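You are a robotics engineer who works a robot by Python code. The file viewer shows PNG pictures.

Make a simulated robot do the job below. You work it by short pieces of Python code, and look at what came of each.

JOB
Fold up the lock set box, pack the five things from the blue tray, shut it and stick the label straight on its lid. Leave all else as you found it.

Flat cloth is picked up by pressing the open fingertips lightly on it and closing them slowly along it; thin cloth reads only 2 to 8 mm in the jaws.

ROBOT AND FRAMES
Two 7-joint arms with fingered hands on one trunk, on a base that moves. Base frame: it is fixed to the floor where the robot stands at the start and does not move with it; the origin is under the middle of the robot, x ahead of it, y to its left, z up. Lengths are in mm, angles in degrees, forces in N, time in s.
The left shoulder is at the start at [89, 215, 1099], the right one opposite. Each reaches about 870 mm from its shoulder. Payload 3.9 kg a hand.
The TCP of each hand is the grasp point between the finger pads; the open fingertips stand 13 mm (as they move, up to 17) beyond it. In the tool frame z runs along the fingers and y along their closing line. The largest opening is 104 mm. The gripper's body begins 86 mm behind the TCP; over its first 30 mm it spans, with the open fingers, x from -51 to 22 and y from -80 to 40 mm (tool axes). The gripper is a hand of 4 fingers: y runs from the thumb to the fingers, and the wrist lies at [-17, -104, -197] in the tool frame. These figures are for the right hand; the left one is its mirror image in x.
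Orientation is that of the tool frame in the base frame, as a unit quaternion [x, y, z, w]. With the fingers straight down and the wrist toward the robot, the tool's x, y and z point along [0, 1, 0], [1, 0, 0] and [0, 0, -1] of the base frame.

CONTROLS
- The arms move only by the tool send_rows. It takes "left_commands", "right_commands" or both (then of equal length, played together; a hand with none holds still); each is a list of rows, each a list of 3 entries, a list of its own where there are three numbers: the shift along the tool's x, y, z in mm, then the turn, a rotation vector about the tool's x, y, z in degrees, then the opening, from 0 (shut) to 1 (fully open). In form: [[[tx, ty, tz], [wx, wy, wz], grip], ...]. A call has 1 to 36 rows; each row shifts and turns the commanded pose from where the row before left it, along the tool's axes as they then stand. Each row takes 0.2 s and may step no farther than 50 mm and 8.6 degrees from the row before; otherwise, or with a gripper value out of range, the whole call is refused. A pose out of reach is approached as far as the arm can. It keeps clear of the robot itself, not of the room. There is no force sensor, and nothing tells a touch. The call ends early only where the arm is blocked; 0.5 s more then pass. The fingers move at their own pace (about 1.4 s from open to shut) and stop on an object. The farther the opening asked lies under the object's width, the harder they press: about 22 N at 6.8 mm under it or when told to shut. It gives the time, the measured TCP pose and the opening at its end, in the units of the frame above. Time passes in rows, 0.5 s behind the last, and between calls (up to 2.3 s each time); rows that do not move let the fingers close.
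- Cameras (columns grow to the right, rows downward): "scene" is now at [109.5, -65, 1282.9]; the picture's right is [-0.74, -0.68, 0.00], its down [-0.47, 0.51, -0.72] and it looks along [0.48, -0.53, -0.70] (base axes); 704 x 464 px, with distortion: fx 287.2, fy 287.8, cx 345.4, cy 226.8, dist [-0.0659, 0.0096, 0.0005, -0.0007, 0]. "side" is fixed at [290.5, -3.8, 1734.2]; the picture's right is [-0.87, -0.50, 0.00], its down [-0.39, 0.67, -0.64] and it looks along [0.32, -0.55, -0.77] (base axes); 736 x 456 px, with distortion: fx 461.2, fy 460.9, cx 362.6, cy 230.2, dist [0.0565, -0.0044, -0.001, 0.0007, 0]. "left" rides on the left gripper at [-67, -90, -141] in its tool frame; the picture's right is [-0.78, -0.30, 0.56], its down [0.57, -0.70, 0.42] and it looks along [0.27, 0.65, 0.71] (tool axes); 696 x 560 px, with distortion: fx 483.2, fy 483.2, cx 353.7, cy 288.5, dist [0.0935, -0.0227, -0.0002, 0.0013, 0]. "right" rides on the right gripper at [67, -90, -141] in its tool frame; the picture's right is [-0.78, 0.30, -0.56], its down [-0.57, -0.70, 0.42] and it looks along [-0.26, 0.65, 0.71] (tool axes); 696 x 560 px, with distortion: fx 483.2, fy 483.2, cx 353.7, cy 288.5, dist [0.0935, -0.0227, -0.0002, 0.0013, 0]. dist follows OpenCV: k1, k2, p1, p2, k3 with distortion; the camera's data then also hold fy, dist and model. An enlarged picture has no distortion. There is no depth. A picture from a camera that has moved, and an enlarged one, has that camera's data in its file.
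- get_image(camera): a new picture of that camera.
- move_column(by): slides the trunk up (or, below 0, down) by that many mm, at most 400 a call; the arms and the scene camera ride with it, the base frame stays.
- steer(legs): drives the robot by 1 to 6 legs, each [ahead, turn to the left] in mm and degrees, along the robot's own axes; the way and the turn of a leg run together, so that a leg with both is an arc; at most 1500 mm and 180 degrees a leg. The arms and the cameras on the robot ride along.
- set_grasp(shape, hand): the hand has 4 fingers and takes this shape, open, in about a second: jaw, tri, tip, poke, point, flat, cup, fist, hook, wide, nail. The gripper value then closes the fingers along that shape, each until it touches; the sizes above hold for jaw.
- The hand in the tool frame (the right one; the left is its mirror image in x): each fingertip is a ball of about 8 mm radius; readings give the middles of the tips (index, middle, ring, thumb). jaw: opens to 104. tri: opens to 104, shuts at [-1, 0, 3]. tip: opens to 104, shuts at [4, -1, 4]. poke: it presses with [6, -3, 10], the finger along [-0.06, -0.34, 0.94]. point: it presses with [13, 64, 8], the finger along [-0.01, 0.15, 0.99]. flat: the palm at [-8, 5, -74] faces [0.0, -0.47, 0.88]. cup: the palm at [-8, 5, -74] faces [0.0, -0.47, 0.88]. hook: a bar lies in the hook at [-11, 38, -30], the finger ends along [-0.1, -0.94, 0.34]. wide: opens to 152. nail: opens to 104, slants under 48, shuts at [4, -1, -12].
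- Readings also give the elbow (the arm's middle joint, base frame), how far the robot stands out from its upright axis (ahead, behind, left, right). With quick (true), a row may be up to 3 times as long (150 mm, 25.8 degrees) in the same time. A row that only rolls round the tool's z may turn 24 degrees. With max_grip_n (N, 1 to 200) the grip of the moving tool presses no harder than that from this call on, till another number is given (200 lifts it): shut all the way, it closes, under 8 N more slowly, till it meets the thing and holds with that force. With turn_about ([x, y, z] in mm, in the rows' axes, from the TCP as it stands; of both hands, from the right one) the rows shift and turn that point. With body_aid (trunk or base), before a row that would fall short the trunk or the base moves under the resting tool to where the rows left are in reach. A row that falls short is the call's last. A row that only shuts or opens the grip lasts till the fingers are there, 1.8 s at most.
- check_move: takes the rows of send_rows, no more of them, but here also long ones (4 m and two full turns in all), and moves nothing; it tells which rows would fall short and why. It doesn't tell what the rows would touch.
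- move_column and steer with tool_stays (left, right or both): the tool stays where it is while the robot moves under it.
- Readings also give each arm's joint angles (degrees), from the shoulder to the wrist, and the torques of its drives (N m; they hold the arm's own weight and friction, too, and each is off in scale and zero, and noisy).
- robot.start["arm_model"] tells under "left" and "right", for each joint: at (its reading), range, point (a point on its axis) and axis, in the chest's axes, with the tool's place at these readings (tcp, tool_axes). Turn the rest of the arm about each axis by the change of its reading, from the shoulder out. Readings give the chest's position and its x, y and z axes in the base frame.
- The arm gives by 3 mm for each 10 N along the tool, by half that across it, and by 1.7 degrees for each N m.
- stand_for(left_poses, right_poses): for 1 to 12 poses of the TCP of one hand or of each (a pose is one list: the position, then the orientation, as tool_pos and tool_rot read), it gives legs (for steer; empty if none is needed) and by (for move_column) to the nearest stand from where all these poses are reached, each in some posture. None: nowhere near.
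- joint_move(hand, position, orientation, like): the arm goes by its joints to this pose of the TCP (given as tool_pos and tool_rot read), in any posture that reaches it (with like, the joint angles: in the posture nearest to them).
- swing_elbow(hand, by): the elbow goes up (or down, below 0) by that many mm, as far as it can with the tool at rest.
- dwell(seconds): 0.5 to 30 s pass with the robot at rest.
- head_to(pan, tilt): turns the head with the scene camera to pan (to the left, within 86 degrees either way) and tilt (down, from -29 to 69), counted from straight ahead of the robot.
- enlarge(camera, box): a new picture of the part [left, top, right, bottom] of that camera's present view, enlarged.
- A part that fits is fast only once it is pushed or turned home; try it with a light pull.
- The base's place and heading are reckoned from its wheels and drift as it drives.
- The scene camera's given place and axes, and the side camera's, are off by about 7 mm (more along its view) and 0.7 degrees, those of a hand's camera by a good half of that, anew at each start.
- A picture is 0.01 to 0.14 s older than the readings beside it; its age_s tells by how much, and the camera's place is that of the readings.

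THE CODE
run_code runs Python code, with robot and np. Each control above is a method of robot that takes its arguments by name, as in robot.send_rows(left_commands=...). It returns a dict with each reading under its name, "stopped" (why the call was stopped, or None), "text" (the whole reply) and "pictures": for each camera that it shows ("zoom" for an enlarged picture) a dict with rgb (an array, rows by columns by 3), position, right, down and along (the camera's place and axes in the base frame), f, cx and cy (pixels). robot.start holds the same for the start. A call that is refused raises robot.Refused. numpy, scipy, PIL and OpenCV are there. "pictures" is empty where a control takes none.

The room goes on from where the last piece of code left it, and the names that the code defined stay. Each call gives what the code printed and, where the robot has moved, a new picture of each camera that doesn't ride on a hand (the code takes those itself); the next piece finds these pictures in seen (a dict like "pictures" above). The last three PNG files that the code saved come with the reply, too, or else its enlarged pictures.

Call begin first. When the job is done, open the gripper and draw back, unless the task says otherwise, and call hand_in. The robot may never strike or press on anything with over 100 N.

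Request:
begin()

```text
The code runs in /workdir/runs/start0.
time_s: 0.0
left_tool_pos: [559.9, -86.0, 1130.6]
left_tool_rot: [0.707, 0.707, -0.001, 0.0]
left_finger_gap: 103.8
left_shape: jaw
left_fingertips: [[-11.8, 58.9, 2.7], [10.8, 59.8, 3.6], [35.2, 60.5, 0.7], [0.2, -60.7, 0.9]]
left_joint angles: [110.8, 34.6, -62.6, 71.8, -104.1, 94.4, -120.7]
left_joint torques: [14.56, 9.1, 4.49, -1.17, 0.06, -0.54, -0.1]
left_elbow: [349.8, 241.3, 1225.6]
right_tool_pos: [335.7, -505.9, 940.6]
right_tool_rot: [0.708, 0.707, 0.001, 0.0]
right_finger_gap: 103.7
right_shape: jaw
right_fingertips: [[12.0, 59.6, 4.0], [-11.4, 60.4, 3.9], [-35.2, 59.2, 0.3], [0.3, -60.2, 0.9]]
right_joint angles: [-30.3, 49.1, 58.5, 135.4, 77.0, -91.4, 3.1]
right_joint torques: [1.31, 12.56, 4.33, 1.41, -0.55, 1.0, 0.05]
right_elbow: [-46.1, -450.9, 927.0]
trunk travel left (down, up): [-525.0, 415.0]
robot x, y, heading: [-2.5, 4.3, -0.1]
stands out: [636.0, 235.0, 312.0, 558.0]
chest position: [-0.3, -1.4, 1071.9]
chest axes: [[1.0, 0.0, -0.0001], [0.0, 1.0, 0.0002], [0.0001, -0.0002, 1.0]]
head pan, tilt: [-47.5, 44.2]
at 0 s; pictures: scene, side
```

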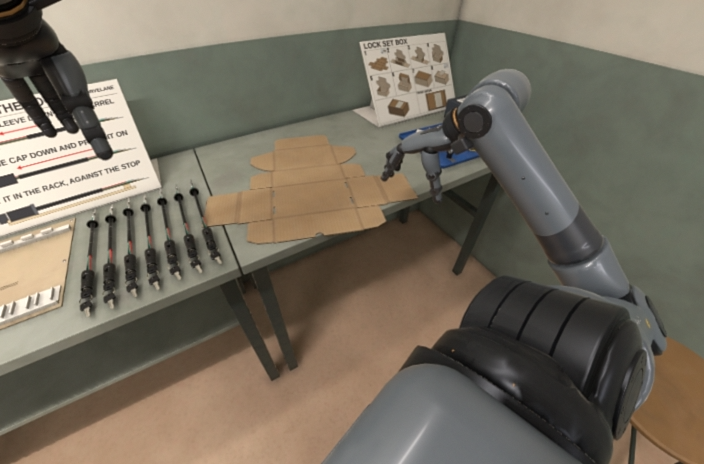

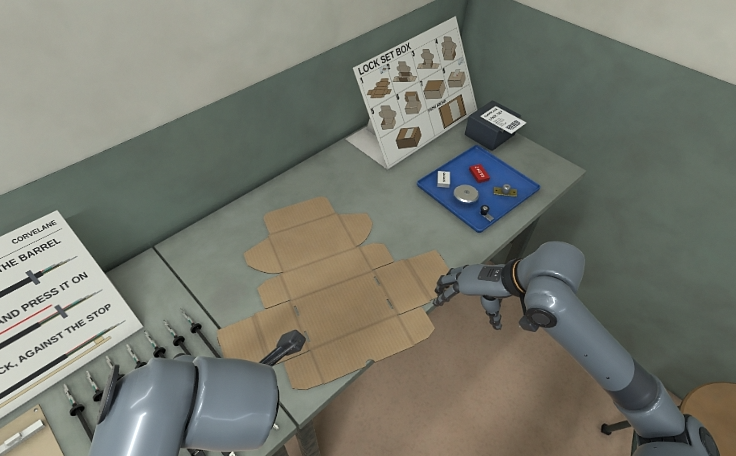

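```python
from PIL import Image
import json
print(robot.start.keys())
print(robot.start['arm_model'])
def save(p,name):
    Image.fromarray(p['rgb']).save(name)
r=robot.enlarge(camera='side',box=[345,10,485,175]); save(r['pictures']['zoom'],'a.png'); print(r['text'])
r=robot.enlarge(camera='scene',box=[350,25,465,130]); save(r['pictures']['zoom'],'b.png')
r=robot.enlarge(camera='side',box=[410,90,560,240]); save(r['pictures']['zoom'],'c.png')
print({k:(v if k!='rgb' else v.shape) for k,v in r['pictures']['zoom'].items()})
```

```text
dict_keys(['stopped', 'text', 'time_s', 'left_tool_pos', 'left_tool_rot', 'left_finger_gap', 'left_shape', 'left_fingertips', 'left_joint angles', 'left_joint torques', 'left_elbow', 'right_tool_pos', 'right_tool_rot', 'right_finger_gap', 'right_shape', 'right_fingertips', 'right_joint angles', 'right_joint torques', 'right_elbow', 'trunk travel left (down, up)', 'robot x, y, heading', 'stands out', 'chest position', 'chest axes', 'head pan, tilt', 'pictures', 'arm_model'])
{'left': {'at': [110.82, 34.65, -62.63, 71.77, -104.12, 94.4, -120.66], 'range': [[-66.0, 170.0], [-23.0, 147.0], [-147.0, 147.0], [2.0, 144.0], [-164.0, 164.0], [-115.0, 115.0], [-172.0, 172.0]], 'point': [[69.9, 153.7, 0.1], [89.1, 215.0, 26.6], [166.4, 231.2, 62.4], [349.4, 240.2, 153.4], [413.1, 161.0, 202.9], [454.3, -69.2, 256.1], [487.5, -69.2, 212.2]], 'axis': [[0.0, -0.9554, -0.2954], [-0.3555, -0.2761, 0.893], [-0.8916, -0.1865, -0.4127], [0.4447, -0.1884, -0.8757], [-0.3602, 0.8575, -0.3674], [0.6868, 0.5103, 0.5177], [-0.6019, -0.0002, 0.7986]], 'slides': [False, False, False, False, False, False, False], 'tcp': [558.8, -86.0, 59.6], 'tool_axes': [[-0.0003, 1.0, 0.0], [1.0, 0.0003, 0.0001], [0.0001, -0.0001, -1.0]]}, 'right': {'at': [-30.35, 49.08, 58.45, 135.44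, 76.96, -91.44, 3.12], 'range': [[-66.0, 170.0], [-23.0, 147.0], [-147.0, 147.0], [2.0, 144.0], [-164.0, 164.0], [-115.0, 115.0], [-172.0, 172.0]], 'point': [[69.9, -153.4, 0.1], [59.5, -222.0, 2.8], [22.3, -284.6, -44.4], [-44.3, -450.1, -144.6], [46.4, -473.1, -81.1], [230.3, -521.9, 64.8], [263.4, -522.0, 20.9]], 'axis': [[0.0, -0.9553, 0.2957], [-0.863, 0.1494, 0.4825], [-0.4289, -0.7213, -0.5438], [-0.5959, -0.2265, 0.7704], [0.782, 0.0546, 0.6209], [0.0435, -0.9985, 0.0329], [0.602, -0.0001, -0.7985]], 'slides': [False, False, False, False, False, False, False], 'tcp': [334.8, -505.2, -131.7], 'tool_axes': [[0.0, 1.0, -0.0002], [1.0, 0.0, 0.0002], [0.0002, -0.0002, -1.0]]}}
2.80 times; it has an f, cx and cy of its own
{'position': array([ 290.5,   -3.8, 1734.2]), 'right': array([-0.8661, -0.4998,  0.    ]), 'down': array([-0.3853,  0.6677, -0.637 ]), 'along': array([ 0.3184, -0.5517, -0.7709]), 'f': 1405.5, 'cx': -1.3, 'cy': 424.5, 'age_s': 0.117, 'rgb': (454, 736, 3)}
at 0 s; pictures: a.png, b.png, c.png
```

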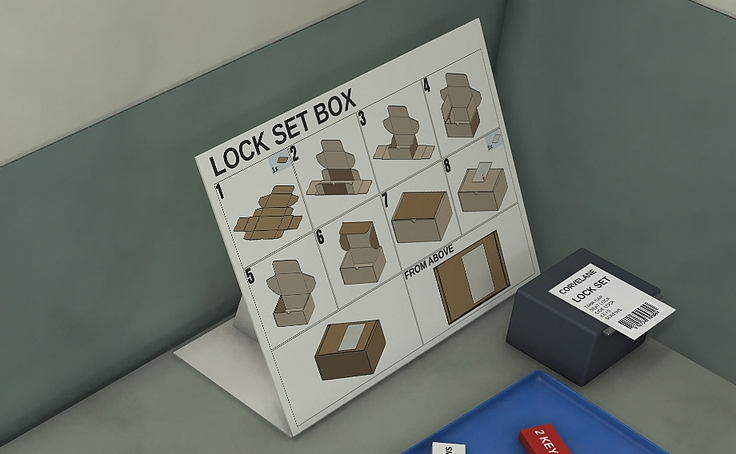

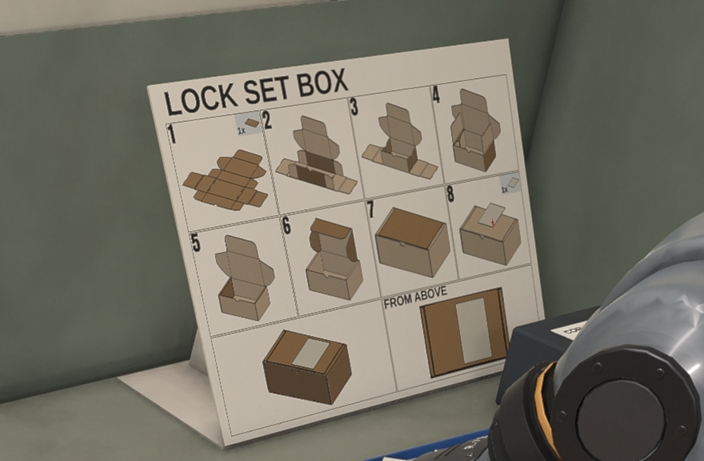

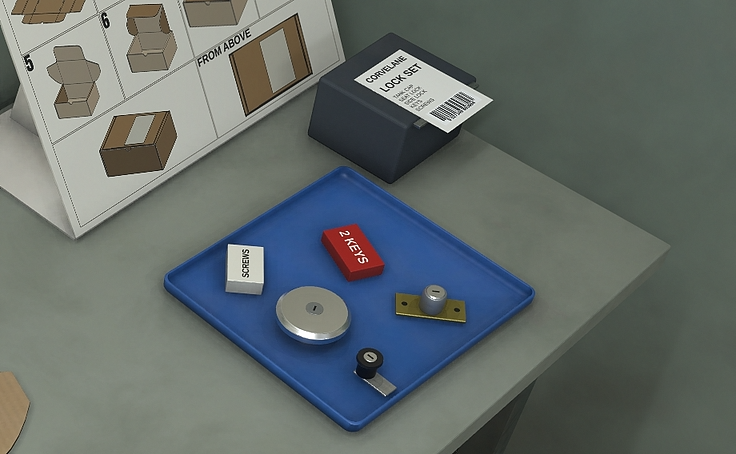

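```python
r=robot.enlarge(camera='scene',box=[362,45,412,85]); save(r['pictures']['zoom'],'a.png'); print(r['text'])
r=robot.enlarge(camera='scene',box=[400,38,450,78]); save(r['pictures']['zoom'],'b.png')
r=robot.enlarge(camera='side',box=[205,185,465,400]); save(r['pictures']['zoom'],'c.png')
```

```text
10.65 times; it has an f, cx and cy of its own
at 0 s; pictures: a.png, b.png, c.png
```

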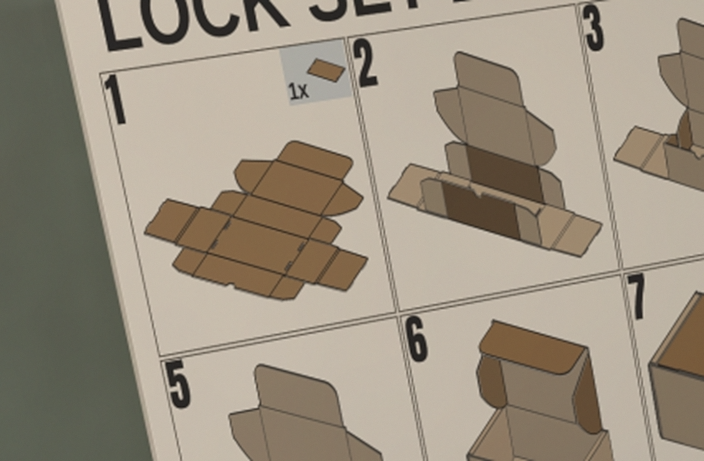

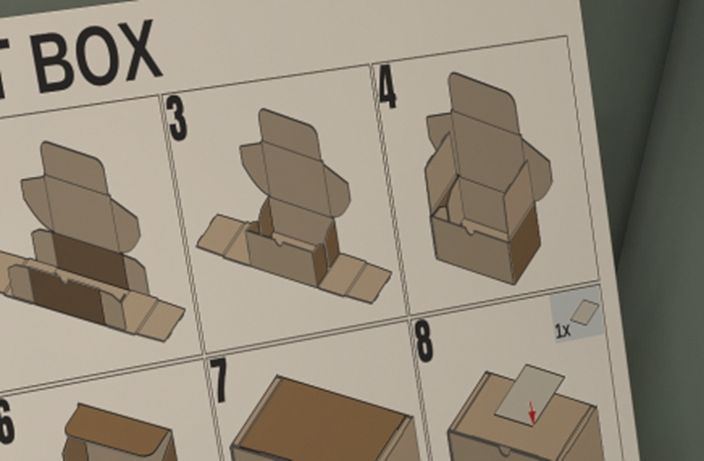

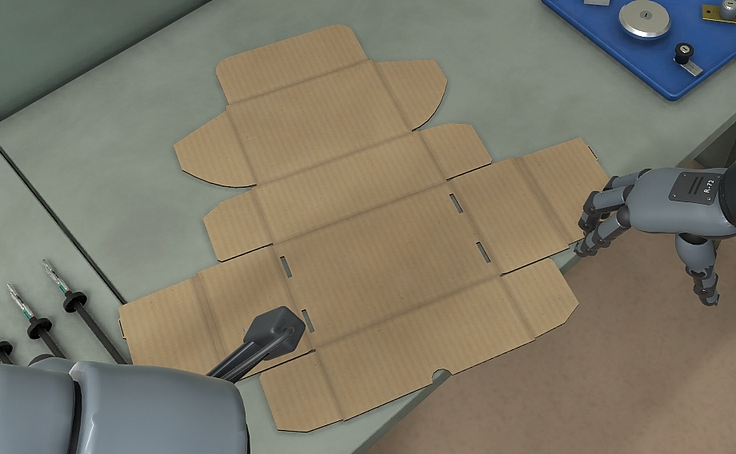

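```python
r=robot.enlarge(camera='scene',box=[366,68,416,102]); save(r['pictures']['zoom'],'a.png'); print(r['text'])
r=robot.enlarge(camera='scene',box=[408,62,458,96]); save(r['pictures']['zoom'],'b.png')
r=robot.enlarge(camera='side',box=[385,85,475,160]); save(r['pictures']['zoom'],'c.png')
```

```text
12.70 times; it has an f, cx and cy of its own
at 0 s; pictures: a.png, b.png, c.png
```

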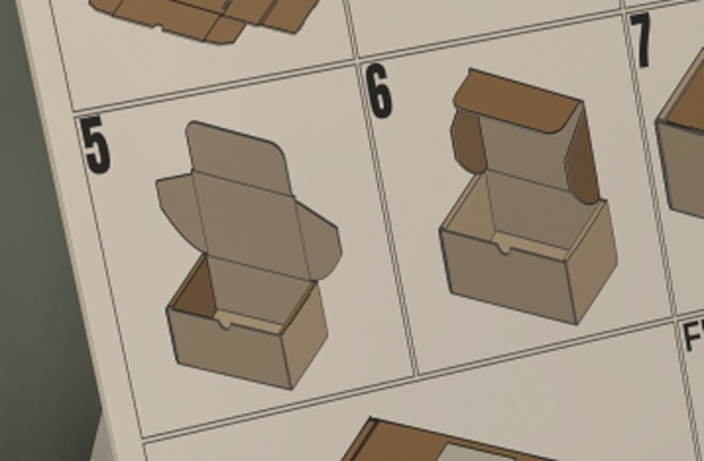

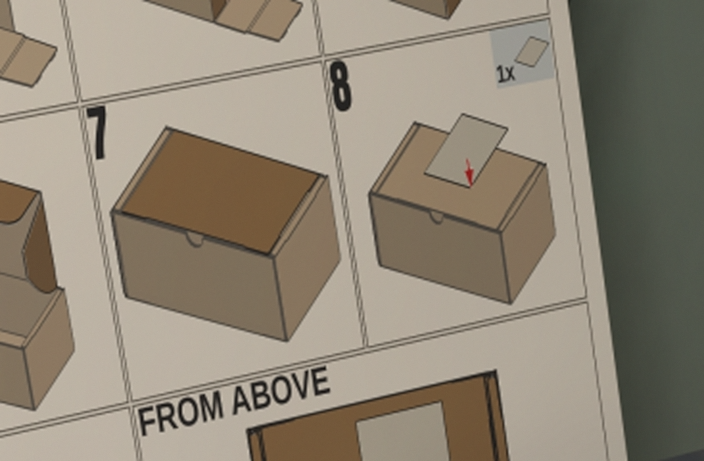

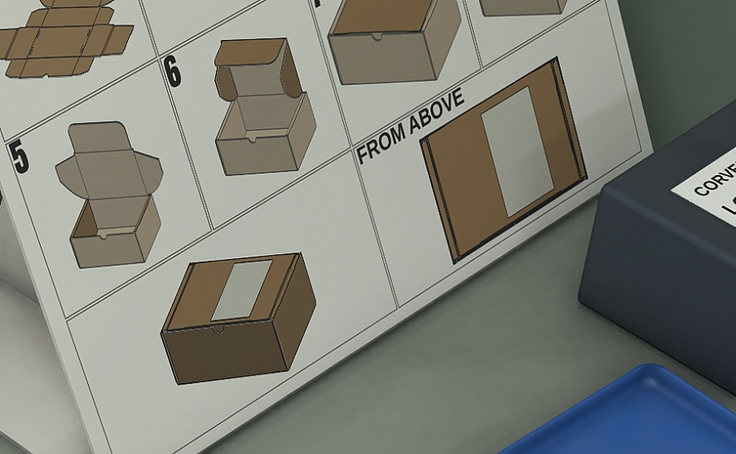

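```python
import cv2
from scipy.spatial.transform import Rotation as Rot
def camK(p):
    fx=p['f']; fy=p.get('fy',fx)
    K=np.array([[fx,0,p['cx']],[0,fy,p['cy']],[0,0,1.]])
    d=np.array(p.get('dist',[0,0,0,0,0]),float)
    R=np.array([p['right'],p['down'],p['along']],float)
    U,S,Vt=np.linalg.svd(R); R=U@Vt
    return K,d,R,np.array(p['position'],float)
def ray(p,uv):
    K,d,R,c=camK(p)
    x=cv2.undistortPointsIter(np.array([[uv]],float),K,d,None,None,(3,50,1e-9))[0,0]
    v=R.T@np.array([x[0],x[1],1.]); return c,v/np.linalg.norm(v)
def onz(p,uv,z):
    c,v=ray(p,uv); return c+v*(z-c[2])/v[2]
def proj(p,P):
    K,d,R,c=camK(p); P=np.array(P,float).reshape(-1,3)
    q=(P-c)@R.T
    uv,_=cv2.projectPoints(q,np.zeros(3),np.zeros(3),K,d)
    return uv.reshape(-1,2)
def tri(obs):
    A=np.zeros((3,3));b=np.zeros(3);rs=[]
    for p,uv in obs:
        c,v=ray(p,uv);M=np.eye(3)-np.outer(v,v);A+=M;b+=M@c;rs.append((c,M))
    X=np.linalg.solve(A,b)
    return X,[round(float(np.linalg.norm(M@(X-c))),1) for c,M in rs]
def img(cam):
    r=robot.get_image(camera=cam); return r['pictures'][cam]
def zoom(cam,box):
    return robot.enlarge(camera=cam,box=[int(b) for b in box])['pictures']['zoom']
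S=img('side');C=img('scene');L=img('left');Rr=img('right')
print({k:(v if k!='rgb' else v.shape) for k,v in S.items()})
save(L,'a.png');save(Rr,'b.png')
Zs=zoom('side',[205,185,465,400]); Zc=zoom('scene',[195,120,425,260]); save(Zc,'c.png')
```

```text
{'position': array([ 290.5,   -3.8, 1734.2]), 'right': array([-0.8661, -0.4998,  0.    ]), 'down': array([-0.3853,  0.6677, -0.637 ]), 'along': array([ 0.3184, -0.5517, -0.7709]), 'f': 461.2, 'cx': 362.6, 'cy': 230.2, 'fy': 460.9, 'dist': array([ 0.0565, -0.0044, -0.001 ,  0.0007,  0.    ]), 'model': 'radial', 'age_s': 0.117, 'rgb': (456, 736, 3)}
at 0 s; pictures: a.png, b.png, c.png
```

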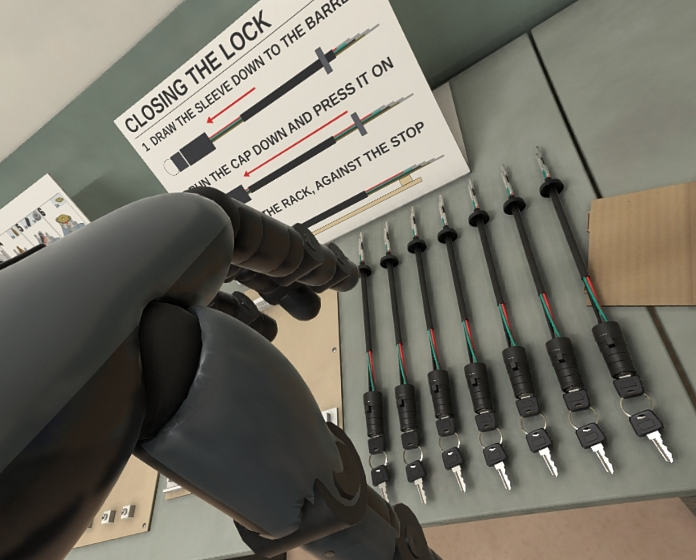

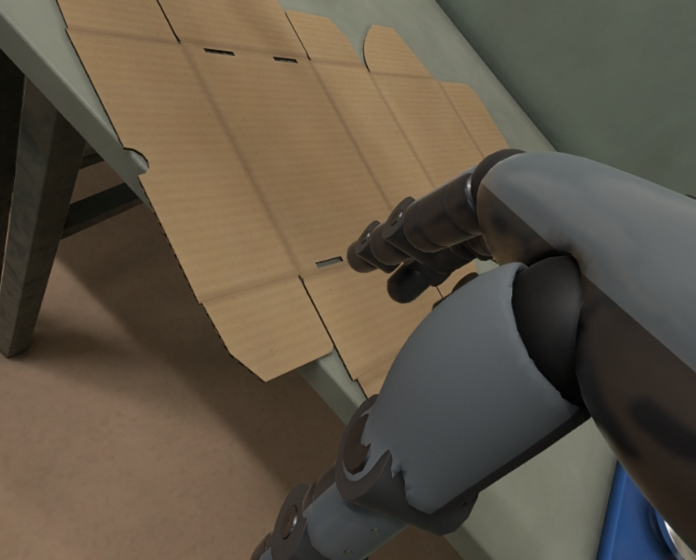

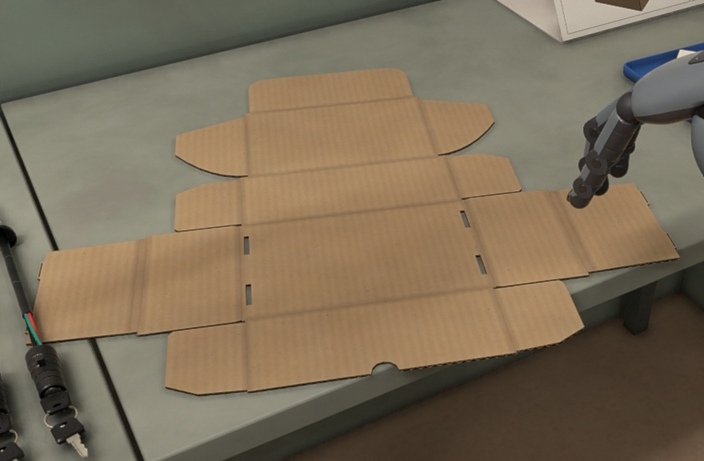

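```python
# slots centres
obs={'LB':[(Zs,(286,266.5)),(Zc,(246.5,245)),(Rr,(285.5,60))],
'LF':[(Zs,(307.5,320)),(Zc,(248.5,295)),(Rr,(219,52))],
'RB':[(Zs,(456.5,203)),(Zc,(465,219))],
'RF':[(Zs,(483,252)),(Zc,(481,265)),(Rr,(329,262))],
'earRF':[(Zs,(578,302)),(Zc,(583,326)),(Rr,(266,381))],
}
for k,o in obs.items(): print(k,tri(o))
z=zoom('left',[540,150,696,350]); save(z,'a.png')
z=zoom('scene',[195,180,240,240]); save(z,'b.png')
def topview(p,x0,x1,y0,y1,z,s=1.0,grid=50):
    # picture up = +x, left = +y
    xs=np.arange(x1,x0,-1/s); ys=np.arange(y1,y0,-1/s)
    X,Y=np.meshgrid(xs,ys,indexing='ij')
    P=np.stack([X,Y,np.full_like(X,z)],-1).reshape(-1,3)
    uv=proj(p,P).reshape(len(xs),len(ys),2).astype(np.float32)
    im=cv2.remap(p['rgb'],uv[...,0],uv[...,1],cv2.INTER_CUBIC).copy()
    if grid:
        for x in range(int(np.ceil(x0/grid))*grid,int(x1),grid):
            r=int((x1-x)*s); cv2.line(im,(0,r),(8,r),(255,255,0),1); cv2.putText(im,str(x),(10,r+4),0,0.35,(255,255,0),1)
            for y in range(int(np.ceil(y0/grid))*grid,int(y1),grid):
                cv2.circle(im,(int((y1-y)*s),r),1,(255,255,0),-1)
        for y in range(int(np.ceil(y0/grid))*grid,int(y1),grid):
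            c=int((y1-y)*s); cv2.line(im,(c,0),(c,8),(255,255,0),1); cv2.putText(im,str(y),(c-14,20),0,0.35,(255,255,0),1)
    return im
```

```text
LB (array([ 682.82925583, -389.80703685,  800.66463416]), [4.3, 6.0, 3.2])
LF (array([ 626.13803378, -348.52472975,  800.39975176]), [5.1, 6.2, 3.8])
RB (array([ 568.0814816 , -563.20948799,  790.35093171]), [4.6, 4.6])
RF (array([ 508.08603864, -515.45755101,  797.14572631]), [4.6, 6.4, 2.3])
earRF (array([ 392.48868631, -513.55282117,  795.07323799]), [5.1, 6.1, 2.0])
at 0 s; pictures: a.png, b.png
```

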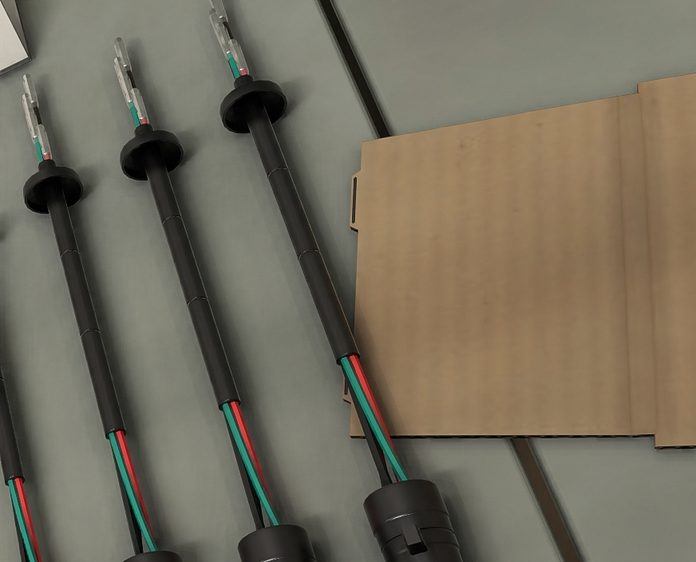

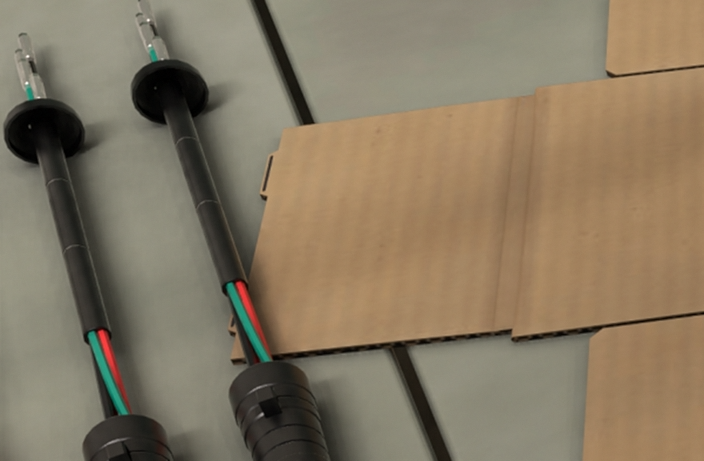

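```python
ZT=797
Image.fromarray(topview(S,100,1100,-1250,100,ZT,0.8,100)).save('a.png')
Image.fromarray(topview(Zs,350,950,-820,-100,ZT,1.4,50)).save('b.png')
Image.fromarray(topview(C,-500,1200,-1400,700,ZT,0.5,100)).save('c.png')
```

```text
at 0 s; pictures: a.png, b.png, c.png
```

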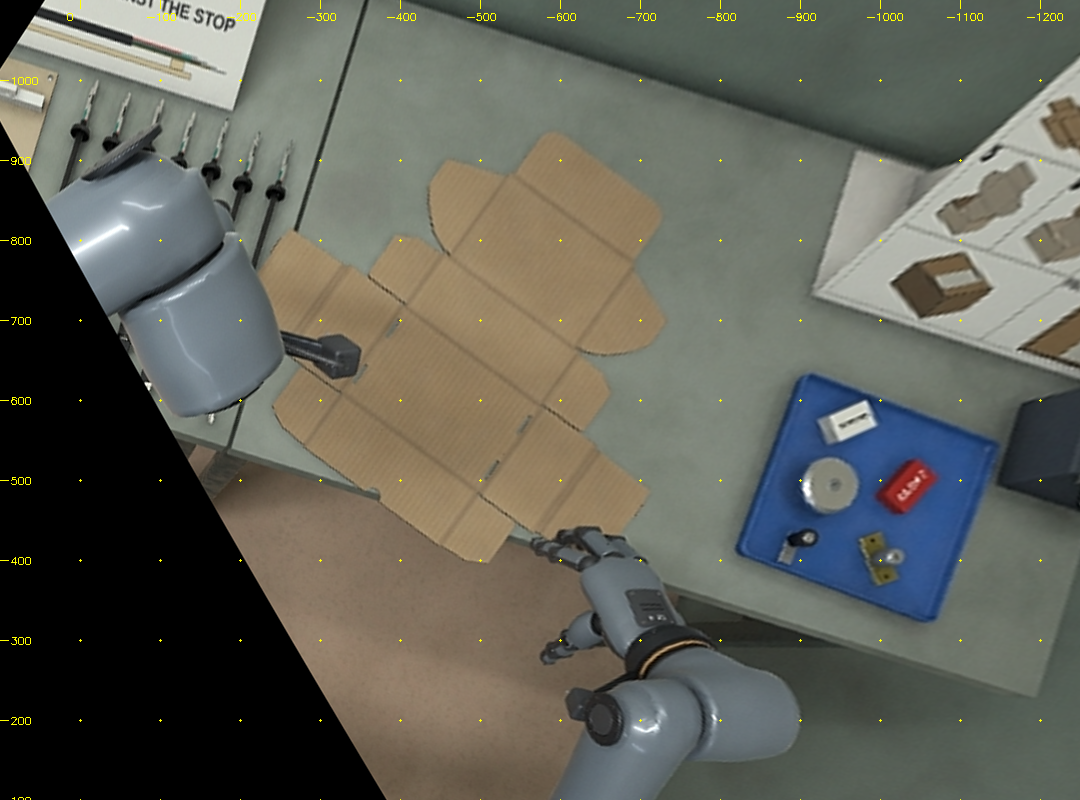

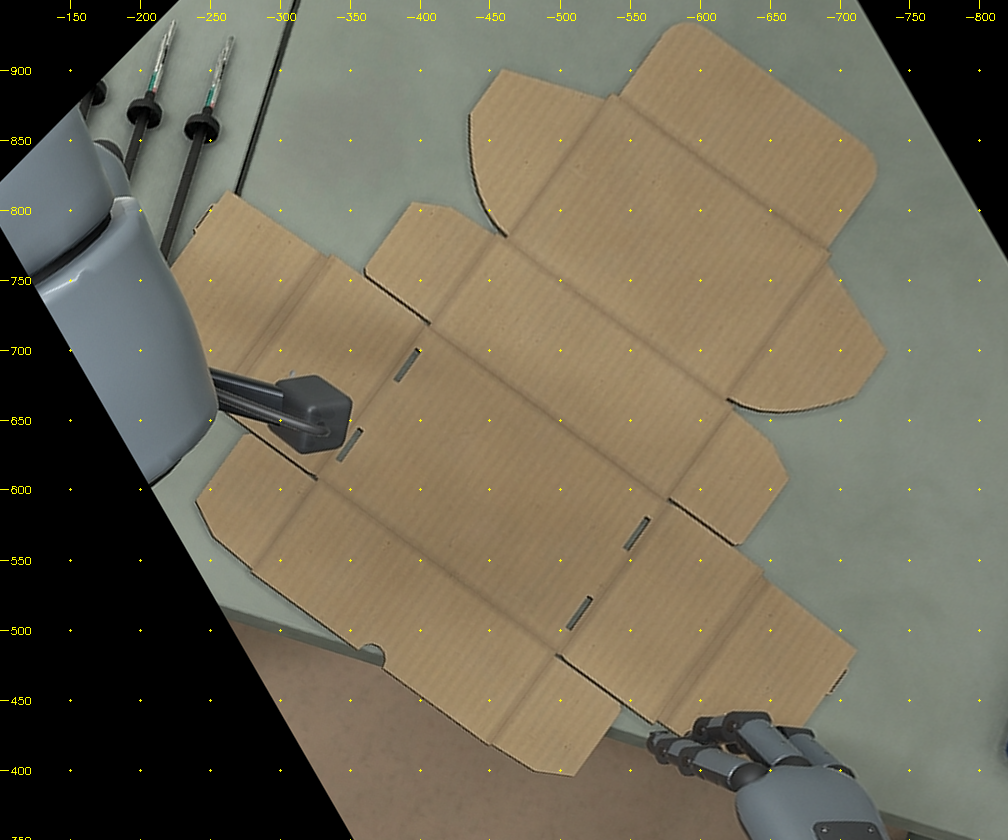

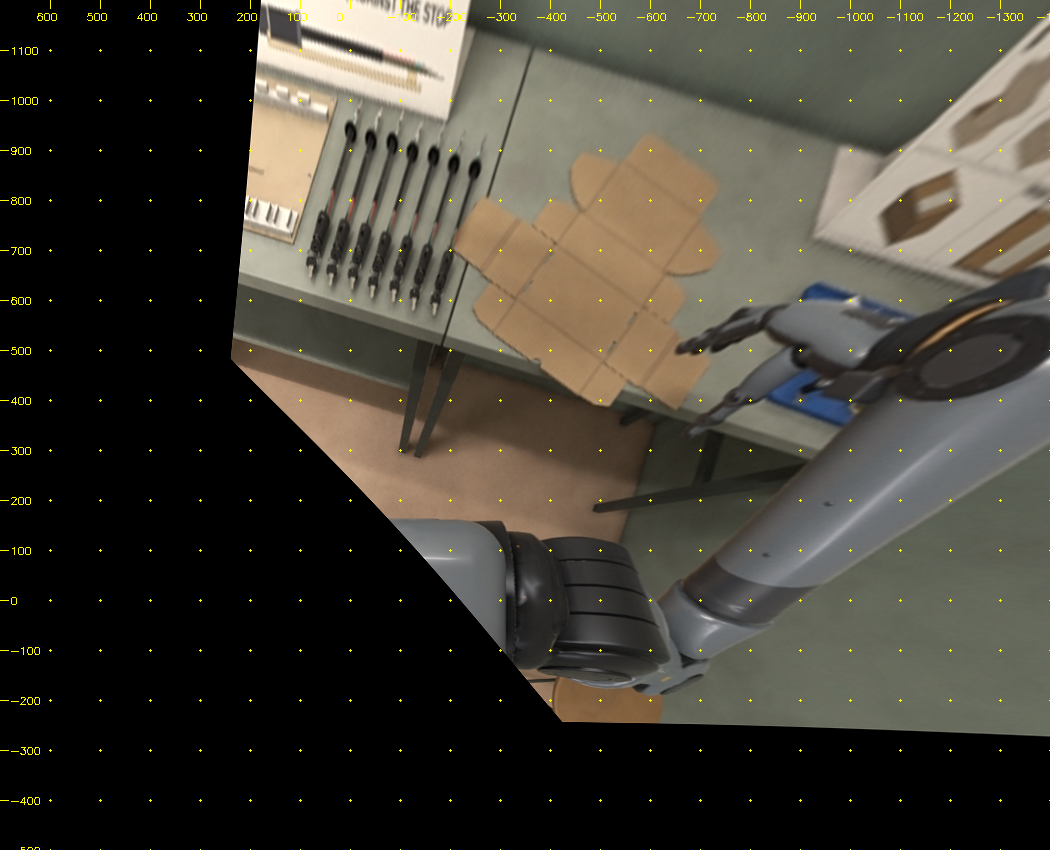

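```python
ims=[]
for pan,tilt in [(-86,60),(0,65),(80,55)]:
    r=robot.head_to(pan=pan,tilt=tilt)
    p=img('scene'); ims.append(p)
save(ims[0],'a.png');save(ims[1],'b.png');save(ims[2],'c.png')
print(r['text'])
r=robot.head_to(pan=-47,tilt=44)
```

```text
time_s: 5.4
left_tool_pos: [559.9, -86.0, 1130.6]
left_tool_rot: [0.707, 0.707, -0.001, 0.0]
left_finger_gap: 103.8
left_shape: jaw
left_fingertips: [[-11.8, 58.9, 2.7], [10.8, 59.8, 3.6], [35.2, 60.5, 0.7], [0.2, -60.7, 0.9]]
left_joint angles: [110.8, 34.6, -62.6, 71.8, -104.1, 94.4, -120.7]
left_joint torques: [14.68, 8.9, 4.32, -1.53, 0.0, -0.51, -0.04]
left_elbow: [349.8, 241.3, 1225.6]
right_tool_pos: [335.7, -505.9, 940.6]
right_tool_rot: [0.708, 0.707, 0.001, 0.0]
right_finger_gap: 103.7
right_shape: jaw
right_fingertips: [[12.0, 59.6, 4.0], [-11.4, 60.4, 3.9], [-35.2, 59.2, 0.3], [0.3, -60.2, 0.9]]
right_joint angles: [-30.3, 49.1, 58.5, 135.4, 77.0, -91.4, 3.1]
right_joint torques: [1.28, 12.54, 4.44, 1.61, -0.52, 0.95, 0.06]
right_elbow: [-46.1, -450.9, 927.0]
trunk travel left (down, up): [-525.0, 415.0]
robot x, y, heading: [-2.5, 4.3, -0.1]
stands out: [636.0, 235.0, 312.0, 558.0]
chest position: [-0.3, -1.4, 1071.9]
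chest axes: [[1.0, 0.0, -0.0001], [0.0, 1.0, 0.0002], [0.0001, -0.0002, 1.0]]
head pan, tilt: [79.9, 55.0]
at 8 s; pictures: scene, side, a.png, b.png, c.png
```

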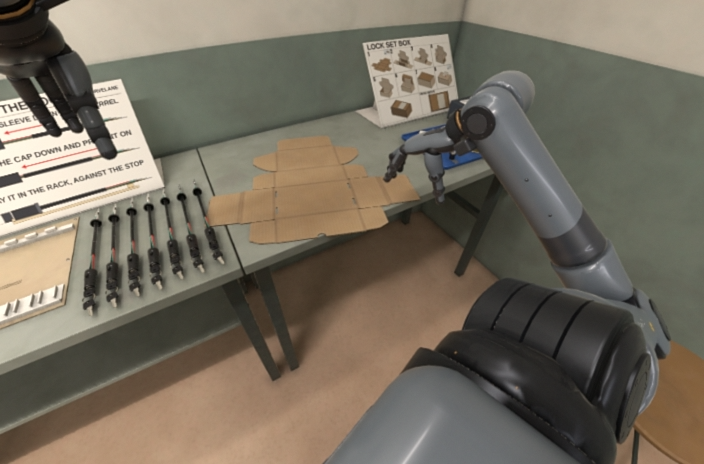

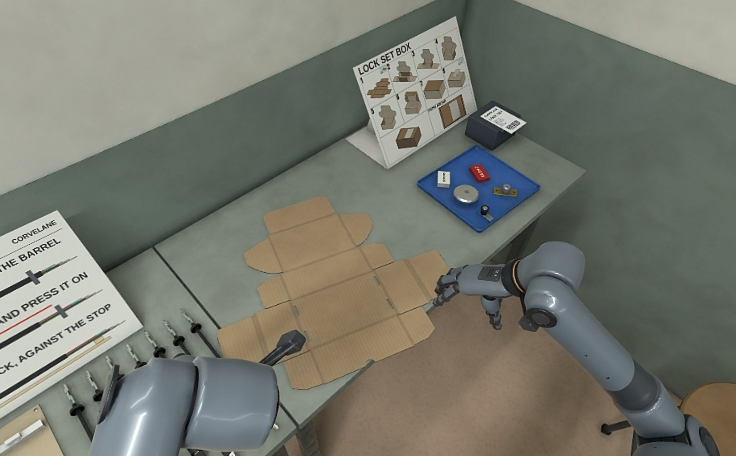

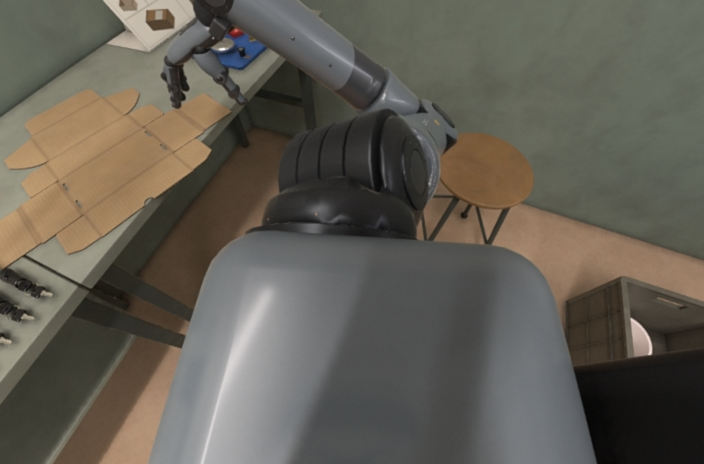

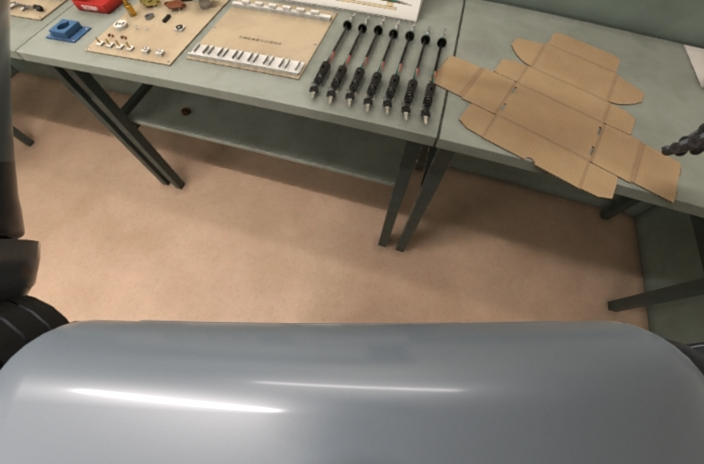

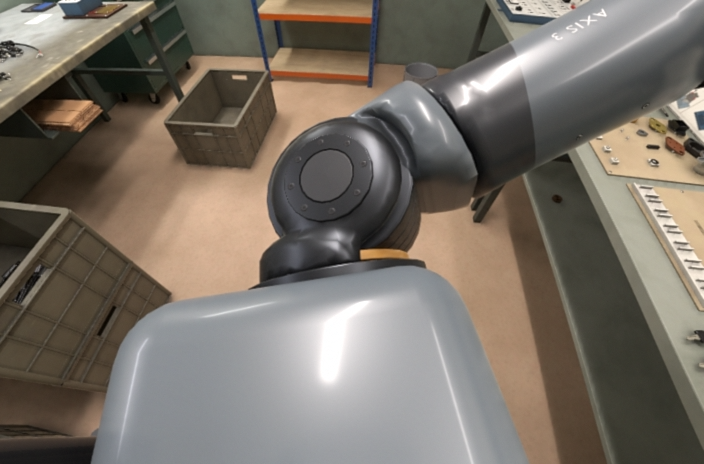

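```python
p=ims[0]
X,e=tri([(p,(468,213)),(S,(606,429))]); print('stool foot',X,e)
for uv in [(467,214),(488,243),(430,240)]: print('foot',onz(p,uv,0).round())
for z in [450,550,650]:
    print(z,[onz(p,uv,z).round() for uv in [(440,165),(534,180),(480,134),(490,208)]], onz(S,(680,420),z).round(), onz(S,(725,384),z).round())
print('wall',[onz(p,uv,0).round() for uv in [(530,205),(700,262),(290,132)]])
print('crate',[onz(p,uv,320).round() for uv in [(566,299),(623,277),(570,365)]])
p=ims[1]
print('legs',[onz(p,uv,0).round() for uv in [(384,246),(402,250),(612,308),(182,186)]])
print('edge',[onz(S,uv,ZT).round() for uv in [(298,428),(585,171),(440,301)]])
p=ims[2]
print('crate',[onz(p,uv,0).round() for uv in [(172,297),(100,390)]])
print(robot.stand_for(left_poses=[[600,-300,850,0.707,0.707,0,0]],right_poses=[[500,-700,850,0.707,0.707,0,0]])['text'])
```

```text
stool foot [  81.68102402 -196.08423631 1198.25646741] [97.1, 97.1]
foot [-528. -920.    0.]
foot [-611. -754.    0.]
foot [-319. -751.    0.]
450 [array([-249., -831.,  450.]), array([-599., -788.,  450.]), array([ -435., -1017.,   450.]), array([-405., -648.,  450.])] [-226. -778.  450.] [-317. -944.  450.]
550 [array([-212., -737.,  550.]), array([-519., -700.,  550.]), array([-374., -900.,  550.]), array([-348., -577.,  550.])] [-186. -718.  550.] [-270. -871.  550.]
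650 [array([-174., -643.,  650.]), array([-438., -611.,  650.]), array([-314., -783.,  650.]), array([-291., -505.,  650.])] [-146. -657.  650.] [-223. -798.  650.]
wall [array([ -891., -1005.,     0.]), array([-1743.,  -718.,     0.]), array([  505., -1463.,     0.])]
crate [array([-683., -381.,  320.]), array([-931., -474.,  320.]), array([-635., -171.,  320.])]
legs [array([ 598., -181.,    0.]), array([ 578., -264.,    0.]), array([  295., -1201.,     0.]), array([935., 862.,   0.])]
edge [array([ 538., -182.,  797.]), array([  230., -1190.,   797.]), array([ 414., -579.,  797.])]
crate [array([-655.,  695.,    0.]), array([-897.,  332.,    0.])]
legs: [[0.0, -26.6], [167.7, 0.0], [0.0, 26.6]]
by: 0.0
at 8 s; pictures: scene, side
```

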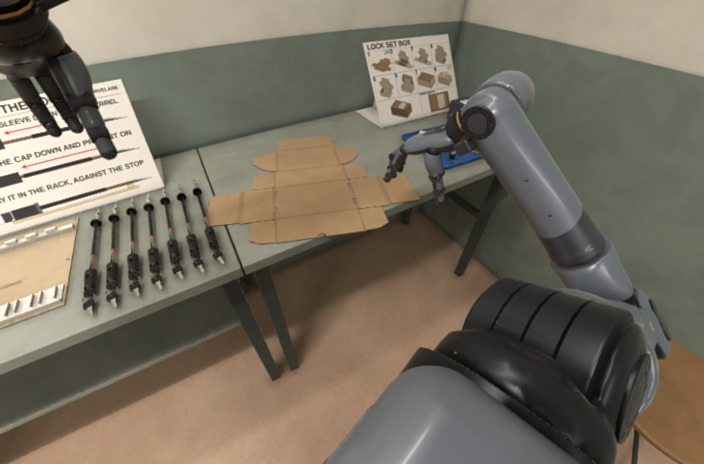

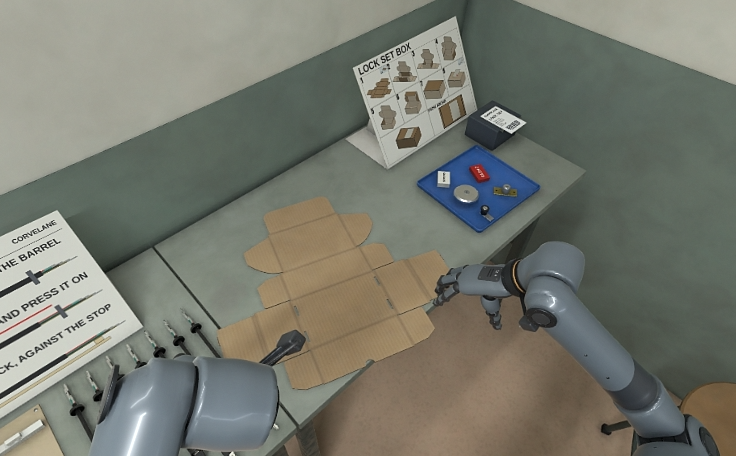

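```python
lib = r'''
import numpy as np, cv2, time
from PIL import Image
from scipy.spatial.transform import Rotation as Rot, Slerp
from scipy.optimize import least_squares
np.set_printoptions(suppress=True,precision=1,linewidth=160)
AM=robot.start['arm_model']
def fk(h,q,full=False):
    m=AM[h]; R=np.eye(3); t=np.zeros(3); pts=[]
    for i in range(7):
        p=np.array(m['point'][i]); a=np.array(m['axis'][i]); a=a/np.linalg.norm(a)
        pts.append(R@p+t)
        Ri=Rot.from_rotvec(a*np.radians(q[i]-m['at'][i])).as_matrix()
        t=R@(p-Ri@p)+t; R=R@Ri
    P=R@np.array(m['tcp'])+t; A=R@np.array(m['tool_axes']).T
    return (P,A,np.array(pts)) if full else (P,A)
def ik(h,P,A,q0,w=0.02):
    rg=np.array(AM[h]['range'])
    def f(q):
        p,a=fk(h,q)
        return np.r_[p-P,np.degrees(Rot.from_matrix(a@A.T).as_rotvec())*3,w*(q-q0)]
    s=least_squares(f,np.clip(q0,rg[:,0]+3,rg[:,1]-3),bounds=(rg[:,0]+2,rg[:,1]-2))
    return s.x,np.linalg.norm(s.fun[:6])
'''
exec(lib)
qr=np.array(robot.start['right_joint angles'])
for sg in [[1]*7,[1,1,-1,1,-1,1,-1],[1,1,1,1,-1,-1,-1],[1,1,1,1,1,-1,1],[1,1,1,1,1,1,-1]]:
    P,A,pts=fk('left',qr*sg,True); print(sg,P,pts[3],A.round(2).tolist())
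print(fk('right',qr,True))
for h in ['left','right']:
    print(h,fk(h,np.zeros(7),True))
```

```text
[1, 1, 1, 1, 1, 1, 1] [ 335.   505.6 -131.1] [ -44.1  450.5 -144.5] [[0.0, 1.0, 0.0], [1.0, -0.0, -0.0], [-0.0, 0.0, -1.0]]
[1, 1, -1, 1, -1, 1, -1] [ 272.   269.9 -284. ] [ -57.6  416.1 -179.4] [[0.36, 0.86, 0.37], [-0.09, -0.36, 0.93], [0.93, -0.37, -0.06]]
[1, 1, 1, 1, -1, -1, -1] [356.1 320.6 -61.6] [ -44.1  450.5 -144.5] [[-0.35, -0.31, 0.88], [-0.89, -0.17, -0.42], [0.28, -0.94, -0.21]]
[1, 1, 1, 1, 1, -1, 1] [114.4 502.6 255.1] [ -44.1  450.5 -144.5] [[0.08, -0.99, -0.05], [0.99, 0.09, -0.06], [0.07, -0.05, 1.0]]
[1, 1, 1, 1, 1, 1, -1] [ 333.7  509.5 -132.1] [ -44.1  450.5 -144.5] [[0.09, 1.0, 0.0], [0.99, -0.09, 0.06], [0.07, -0.0, -1.0]]
(array([ 335.1, -505.4, -131.2]), array([[-0.,  1.,  0.],
       [ 1.,  0., -0.],
       [-0.,  0., -1.]]), array([[  69.9, -153.4,    0.1],
       [  59.5, -222. ,    2.8],
       [  22.4, -284.6,  -44.4],
       [ -44.1, -450.2, -144.6],
       [  46.5, -473.2,  -81. ],
       [ 230.2, -522.1,   65.1],
       [ 263.4, -522.2,   21.3]]))
left (array([  35. ,  267.9, -849.6]), array([[ 0. ,  0.8, -0.6],
       [ 1. , -0. , -0. ],
       [-0. , -0.6, -0.8]]), array([[  69.9,  153.7,    0.1],
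       [  69.8,  223.2,    0.1],
       [  69.8,  223.2,  -86.6],
       [  99.7,  223.2, -289. ],
       [  69.9,  223.3, -398. ],
       [  69.9,  284.9, -629.8],
       [  69.9,  284.8, -684.9]]))
right (array([  35.2, -267.8, -849.8]), array([[ 0. ,  0.8, -0.6],
       [ 1. , -0. , -0. ],
       [-0. , -0.6, -0.8]]), array([[  69.9, -153.4,    0.1],
       [  69.9, -222.8,    0.1],
       [  69.9, -222.9,  -86.7],
       [  99.7, -222.9, -289.1],
       [  70. , -222.9, -398.2],
       [  70. , -284.5, -629.9],
       [  70. , -284.6, -684.9]]))
at 8 s; pictures: none, as the robot has not moved
```

```python
ST={}
def upd(r):
    for k,v in r.items():
        if k not in('pictures','text'): ST[k]=v
    if r.get('stopped'): print('STOPPED:',r['stopped'])
    return r
upd(robot.dwell(seconds=0.5))
DOWN=np.array([[0,1,0],[1,0,0],[0,0,-1.]])
q,e=ik('right',np.array([380,-260,0.]),DOWN,qr); print(q,e,fk('right',q,True)[2])
quat=Rot.from_matrix(DOWN).as_quat().tolist()
r=upd(robot.joint_move(hand='left',position=[380,260,1070],orientation=quat,like=q.tolist()))
r=upd(robot.joint_move(hand='right',position=[380,-260,1070],orientation=quat,like=q.tolist()))
print(r['text'])
```

```text
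[-54.4  99.3  92.6 142.  103.6 -81.8  53.1] 14.32572474160068 [[  69.9 -153.4    0.1]
 [  53.2 -220.3    8.3]
 [  43.6 -304.5   27.1]
 [  44.3 -499.3   89.7]
 [ 122.2 -429.   131.8]
 [ 295.  -281.4  208.3]
 [ 325.2 -280.7  162.4]]
time_s: 17.3
left_tool_pos: [379.2, 260.3, 1069.5]
left_tool_rot: [0.708, 0.706, 0.0, 0.0]
left_finger_gap: 103.8
left_shape: jaw
left_fingertips: [[-11.8, 58.9, 2.7], [10.8, 59.8, 3.6], [35.2, 60.5, 0.7], [0.2, -60.7, 0.9]]
left_joint angles: [7.2, 87.3, 36.7, 128.0, -88.6, 97.3, -141.8]
left_joint torques: [6.25, 12.73, 3.2, -2.05, 0.22, -0.7, -0.08]
left_elbow: [106.0, 510.8, 1085.1]
right_tool_pos: [381.8, -260.6, 1069.8]
right_tool_rot: [0.708, 0.707, 0.001, -0.001]
right_finger_gap: 103.9
right_shape: jaw
right_fingertips: [[12.0, 59.6, 4.0], [-11.4, 60.4, 3.9], [-34.6, 60.2, 0.1], [0.3, -60.2, 0.9]]
right_joint angles: [6.2, 87.8, 37.5, 128.1, -88.3, 96.8, -141.6]
right_joint torques: [9.55, 11.6, 4.01, -2.44, 0.28, -0.72, 0.03]
right_elbow: [104.5, -511.2, 1086.0]
trunk travel left (down, up): [-525.0, 415.0]
robot x, y, heading: [-2.5, 4.3, -0.1]
stands out: [458.0, 235.0, 581.0, 581.0]
chest position: [1.2, -0.1, 1074.7]
chest axes: [[1.0, 0.0, -0.0001], [0.0, 1.0, 0.0002], [0.0001, -0.0002, 1.0]]
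head pan, tilt: [-47.0, 44.0]
at 17 s; pictures: scene, side
```

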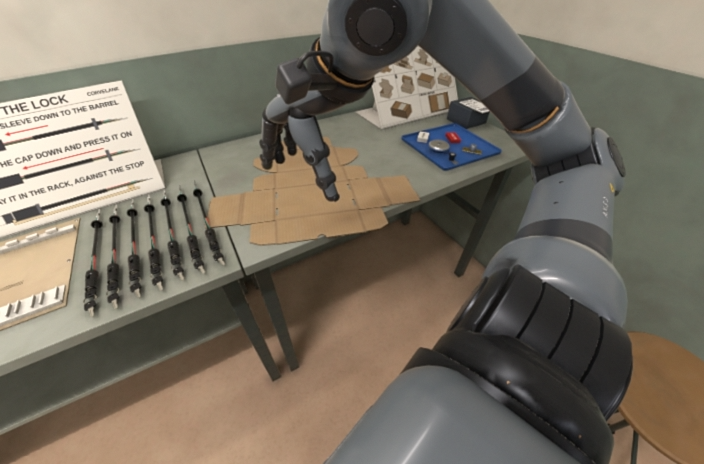

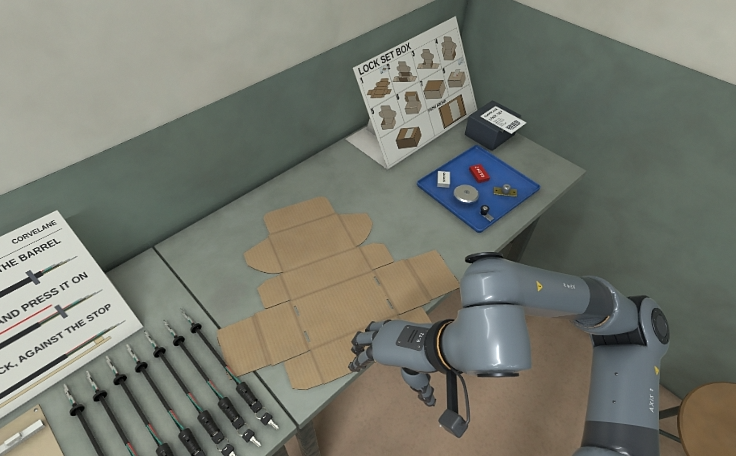

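```python
S0=img('side'); C0=img('scene'); S0z=zoom('side',[30,290,330,456]); S0t=zoom('side',[340,10,600,240])
th=np.radians(-17.0)
eu=np.array([np.cos(th),np.sin(th)]); ev=np.array([-np.sin(th),np.cos(th)])
tgt=130*eu-340*ev
d=tgt-np.array([-2.5,4.3]); ang=np.degrees(np.arctan2(d[1],d[0])); print(tgt,ang,np.linalg.norm(d))
r=upd(robot.steer(legs=[[0,ang+0.1],[float(np.linalg.norm(d)),0],[0,-17-ang]]))
print(r['text'])
r=upd(robot.head_to(pan=0,tilt=48))
```

```text
[  24.9 -363.2] -85.73343215491248 368.47308295947926
time_s: 26.3
left_tool_pos: [474.5, -235.0, 1069.5]
left_tool_rot: [0.807, 0.591, 0.001, 0.0]
left_finger_gap: 103.8
left_shape: jaw
left_fingertips: [[-11.8, 58.9, 2.7], [10.8, 59.8, 3.6], [35.2, 60.5, 0.7], [0.2, -60.7, 0.9]]
left_joint angles: [7.3, 87.3, 36.8, 128.0, -88.6, 97.4, -141.8]
left_joint torques: [6.0, 12.47, 3.19, -2.21, 0.22, -0.63, -0.07]
left_elbow: [288.5, 85.2, 1086.6]
right_tool_pos: [319.0, -731.5, 1070.4]
right_tool_rot: [0.806, 0.592, 0.001, -0.001]
right_finger_gap: 103.9
right_shape: jaw
right_fingertips: [[12.0, 59.6, 4.0], [-11.4, 60.4, 3.9], [-34.6, 60.2, 0.1], [0.3, -60.2, 0.9]]
right_joint angles: [6.2, 87.8, 37.4, 127.9, -88.3, 96.7, -141.6]
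right_joint torques: [8.08, 10.67, 4.22, -2.23, 0.24, -0.58, 0.09]
right_elbow: [-20.1, -888.0, 1086.9]
trunk travel left (down, up): [-529.0, 411.0]
robot x, y, heading: [33.4, -370.5, -17.6]
stands out: [458.0, 243.0, 581.0, 581.0]
chest position: [34.2, -369.6, 1076.5]
chest axes: [[0.9543, -0.2989, -0.0001], [0.2989, 0.9543, 0.0002], [0.0001, -0.0003, 1.0]]
head pan, tilt: [-47.0, 44.0]
at 28 s; pictures: scene, side, 035_zoom.png, 036_zoom.png
```

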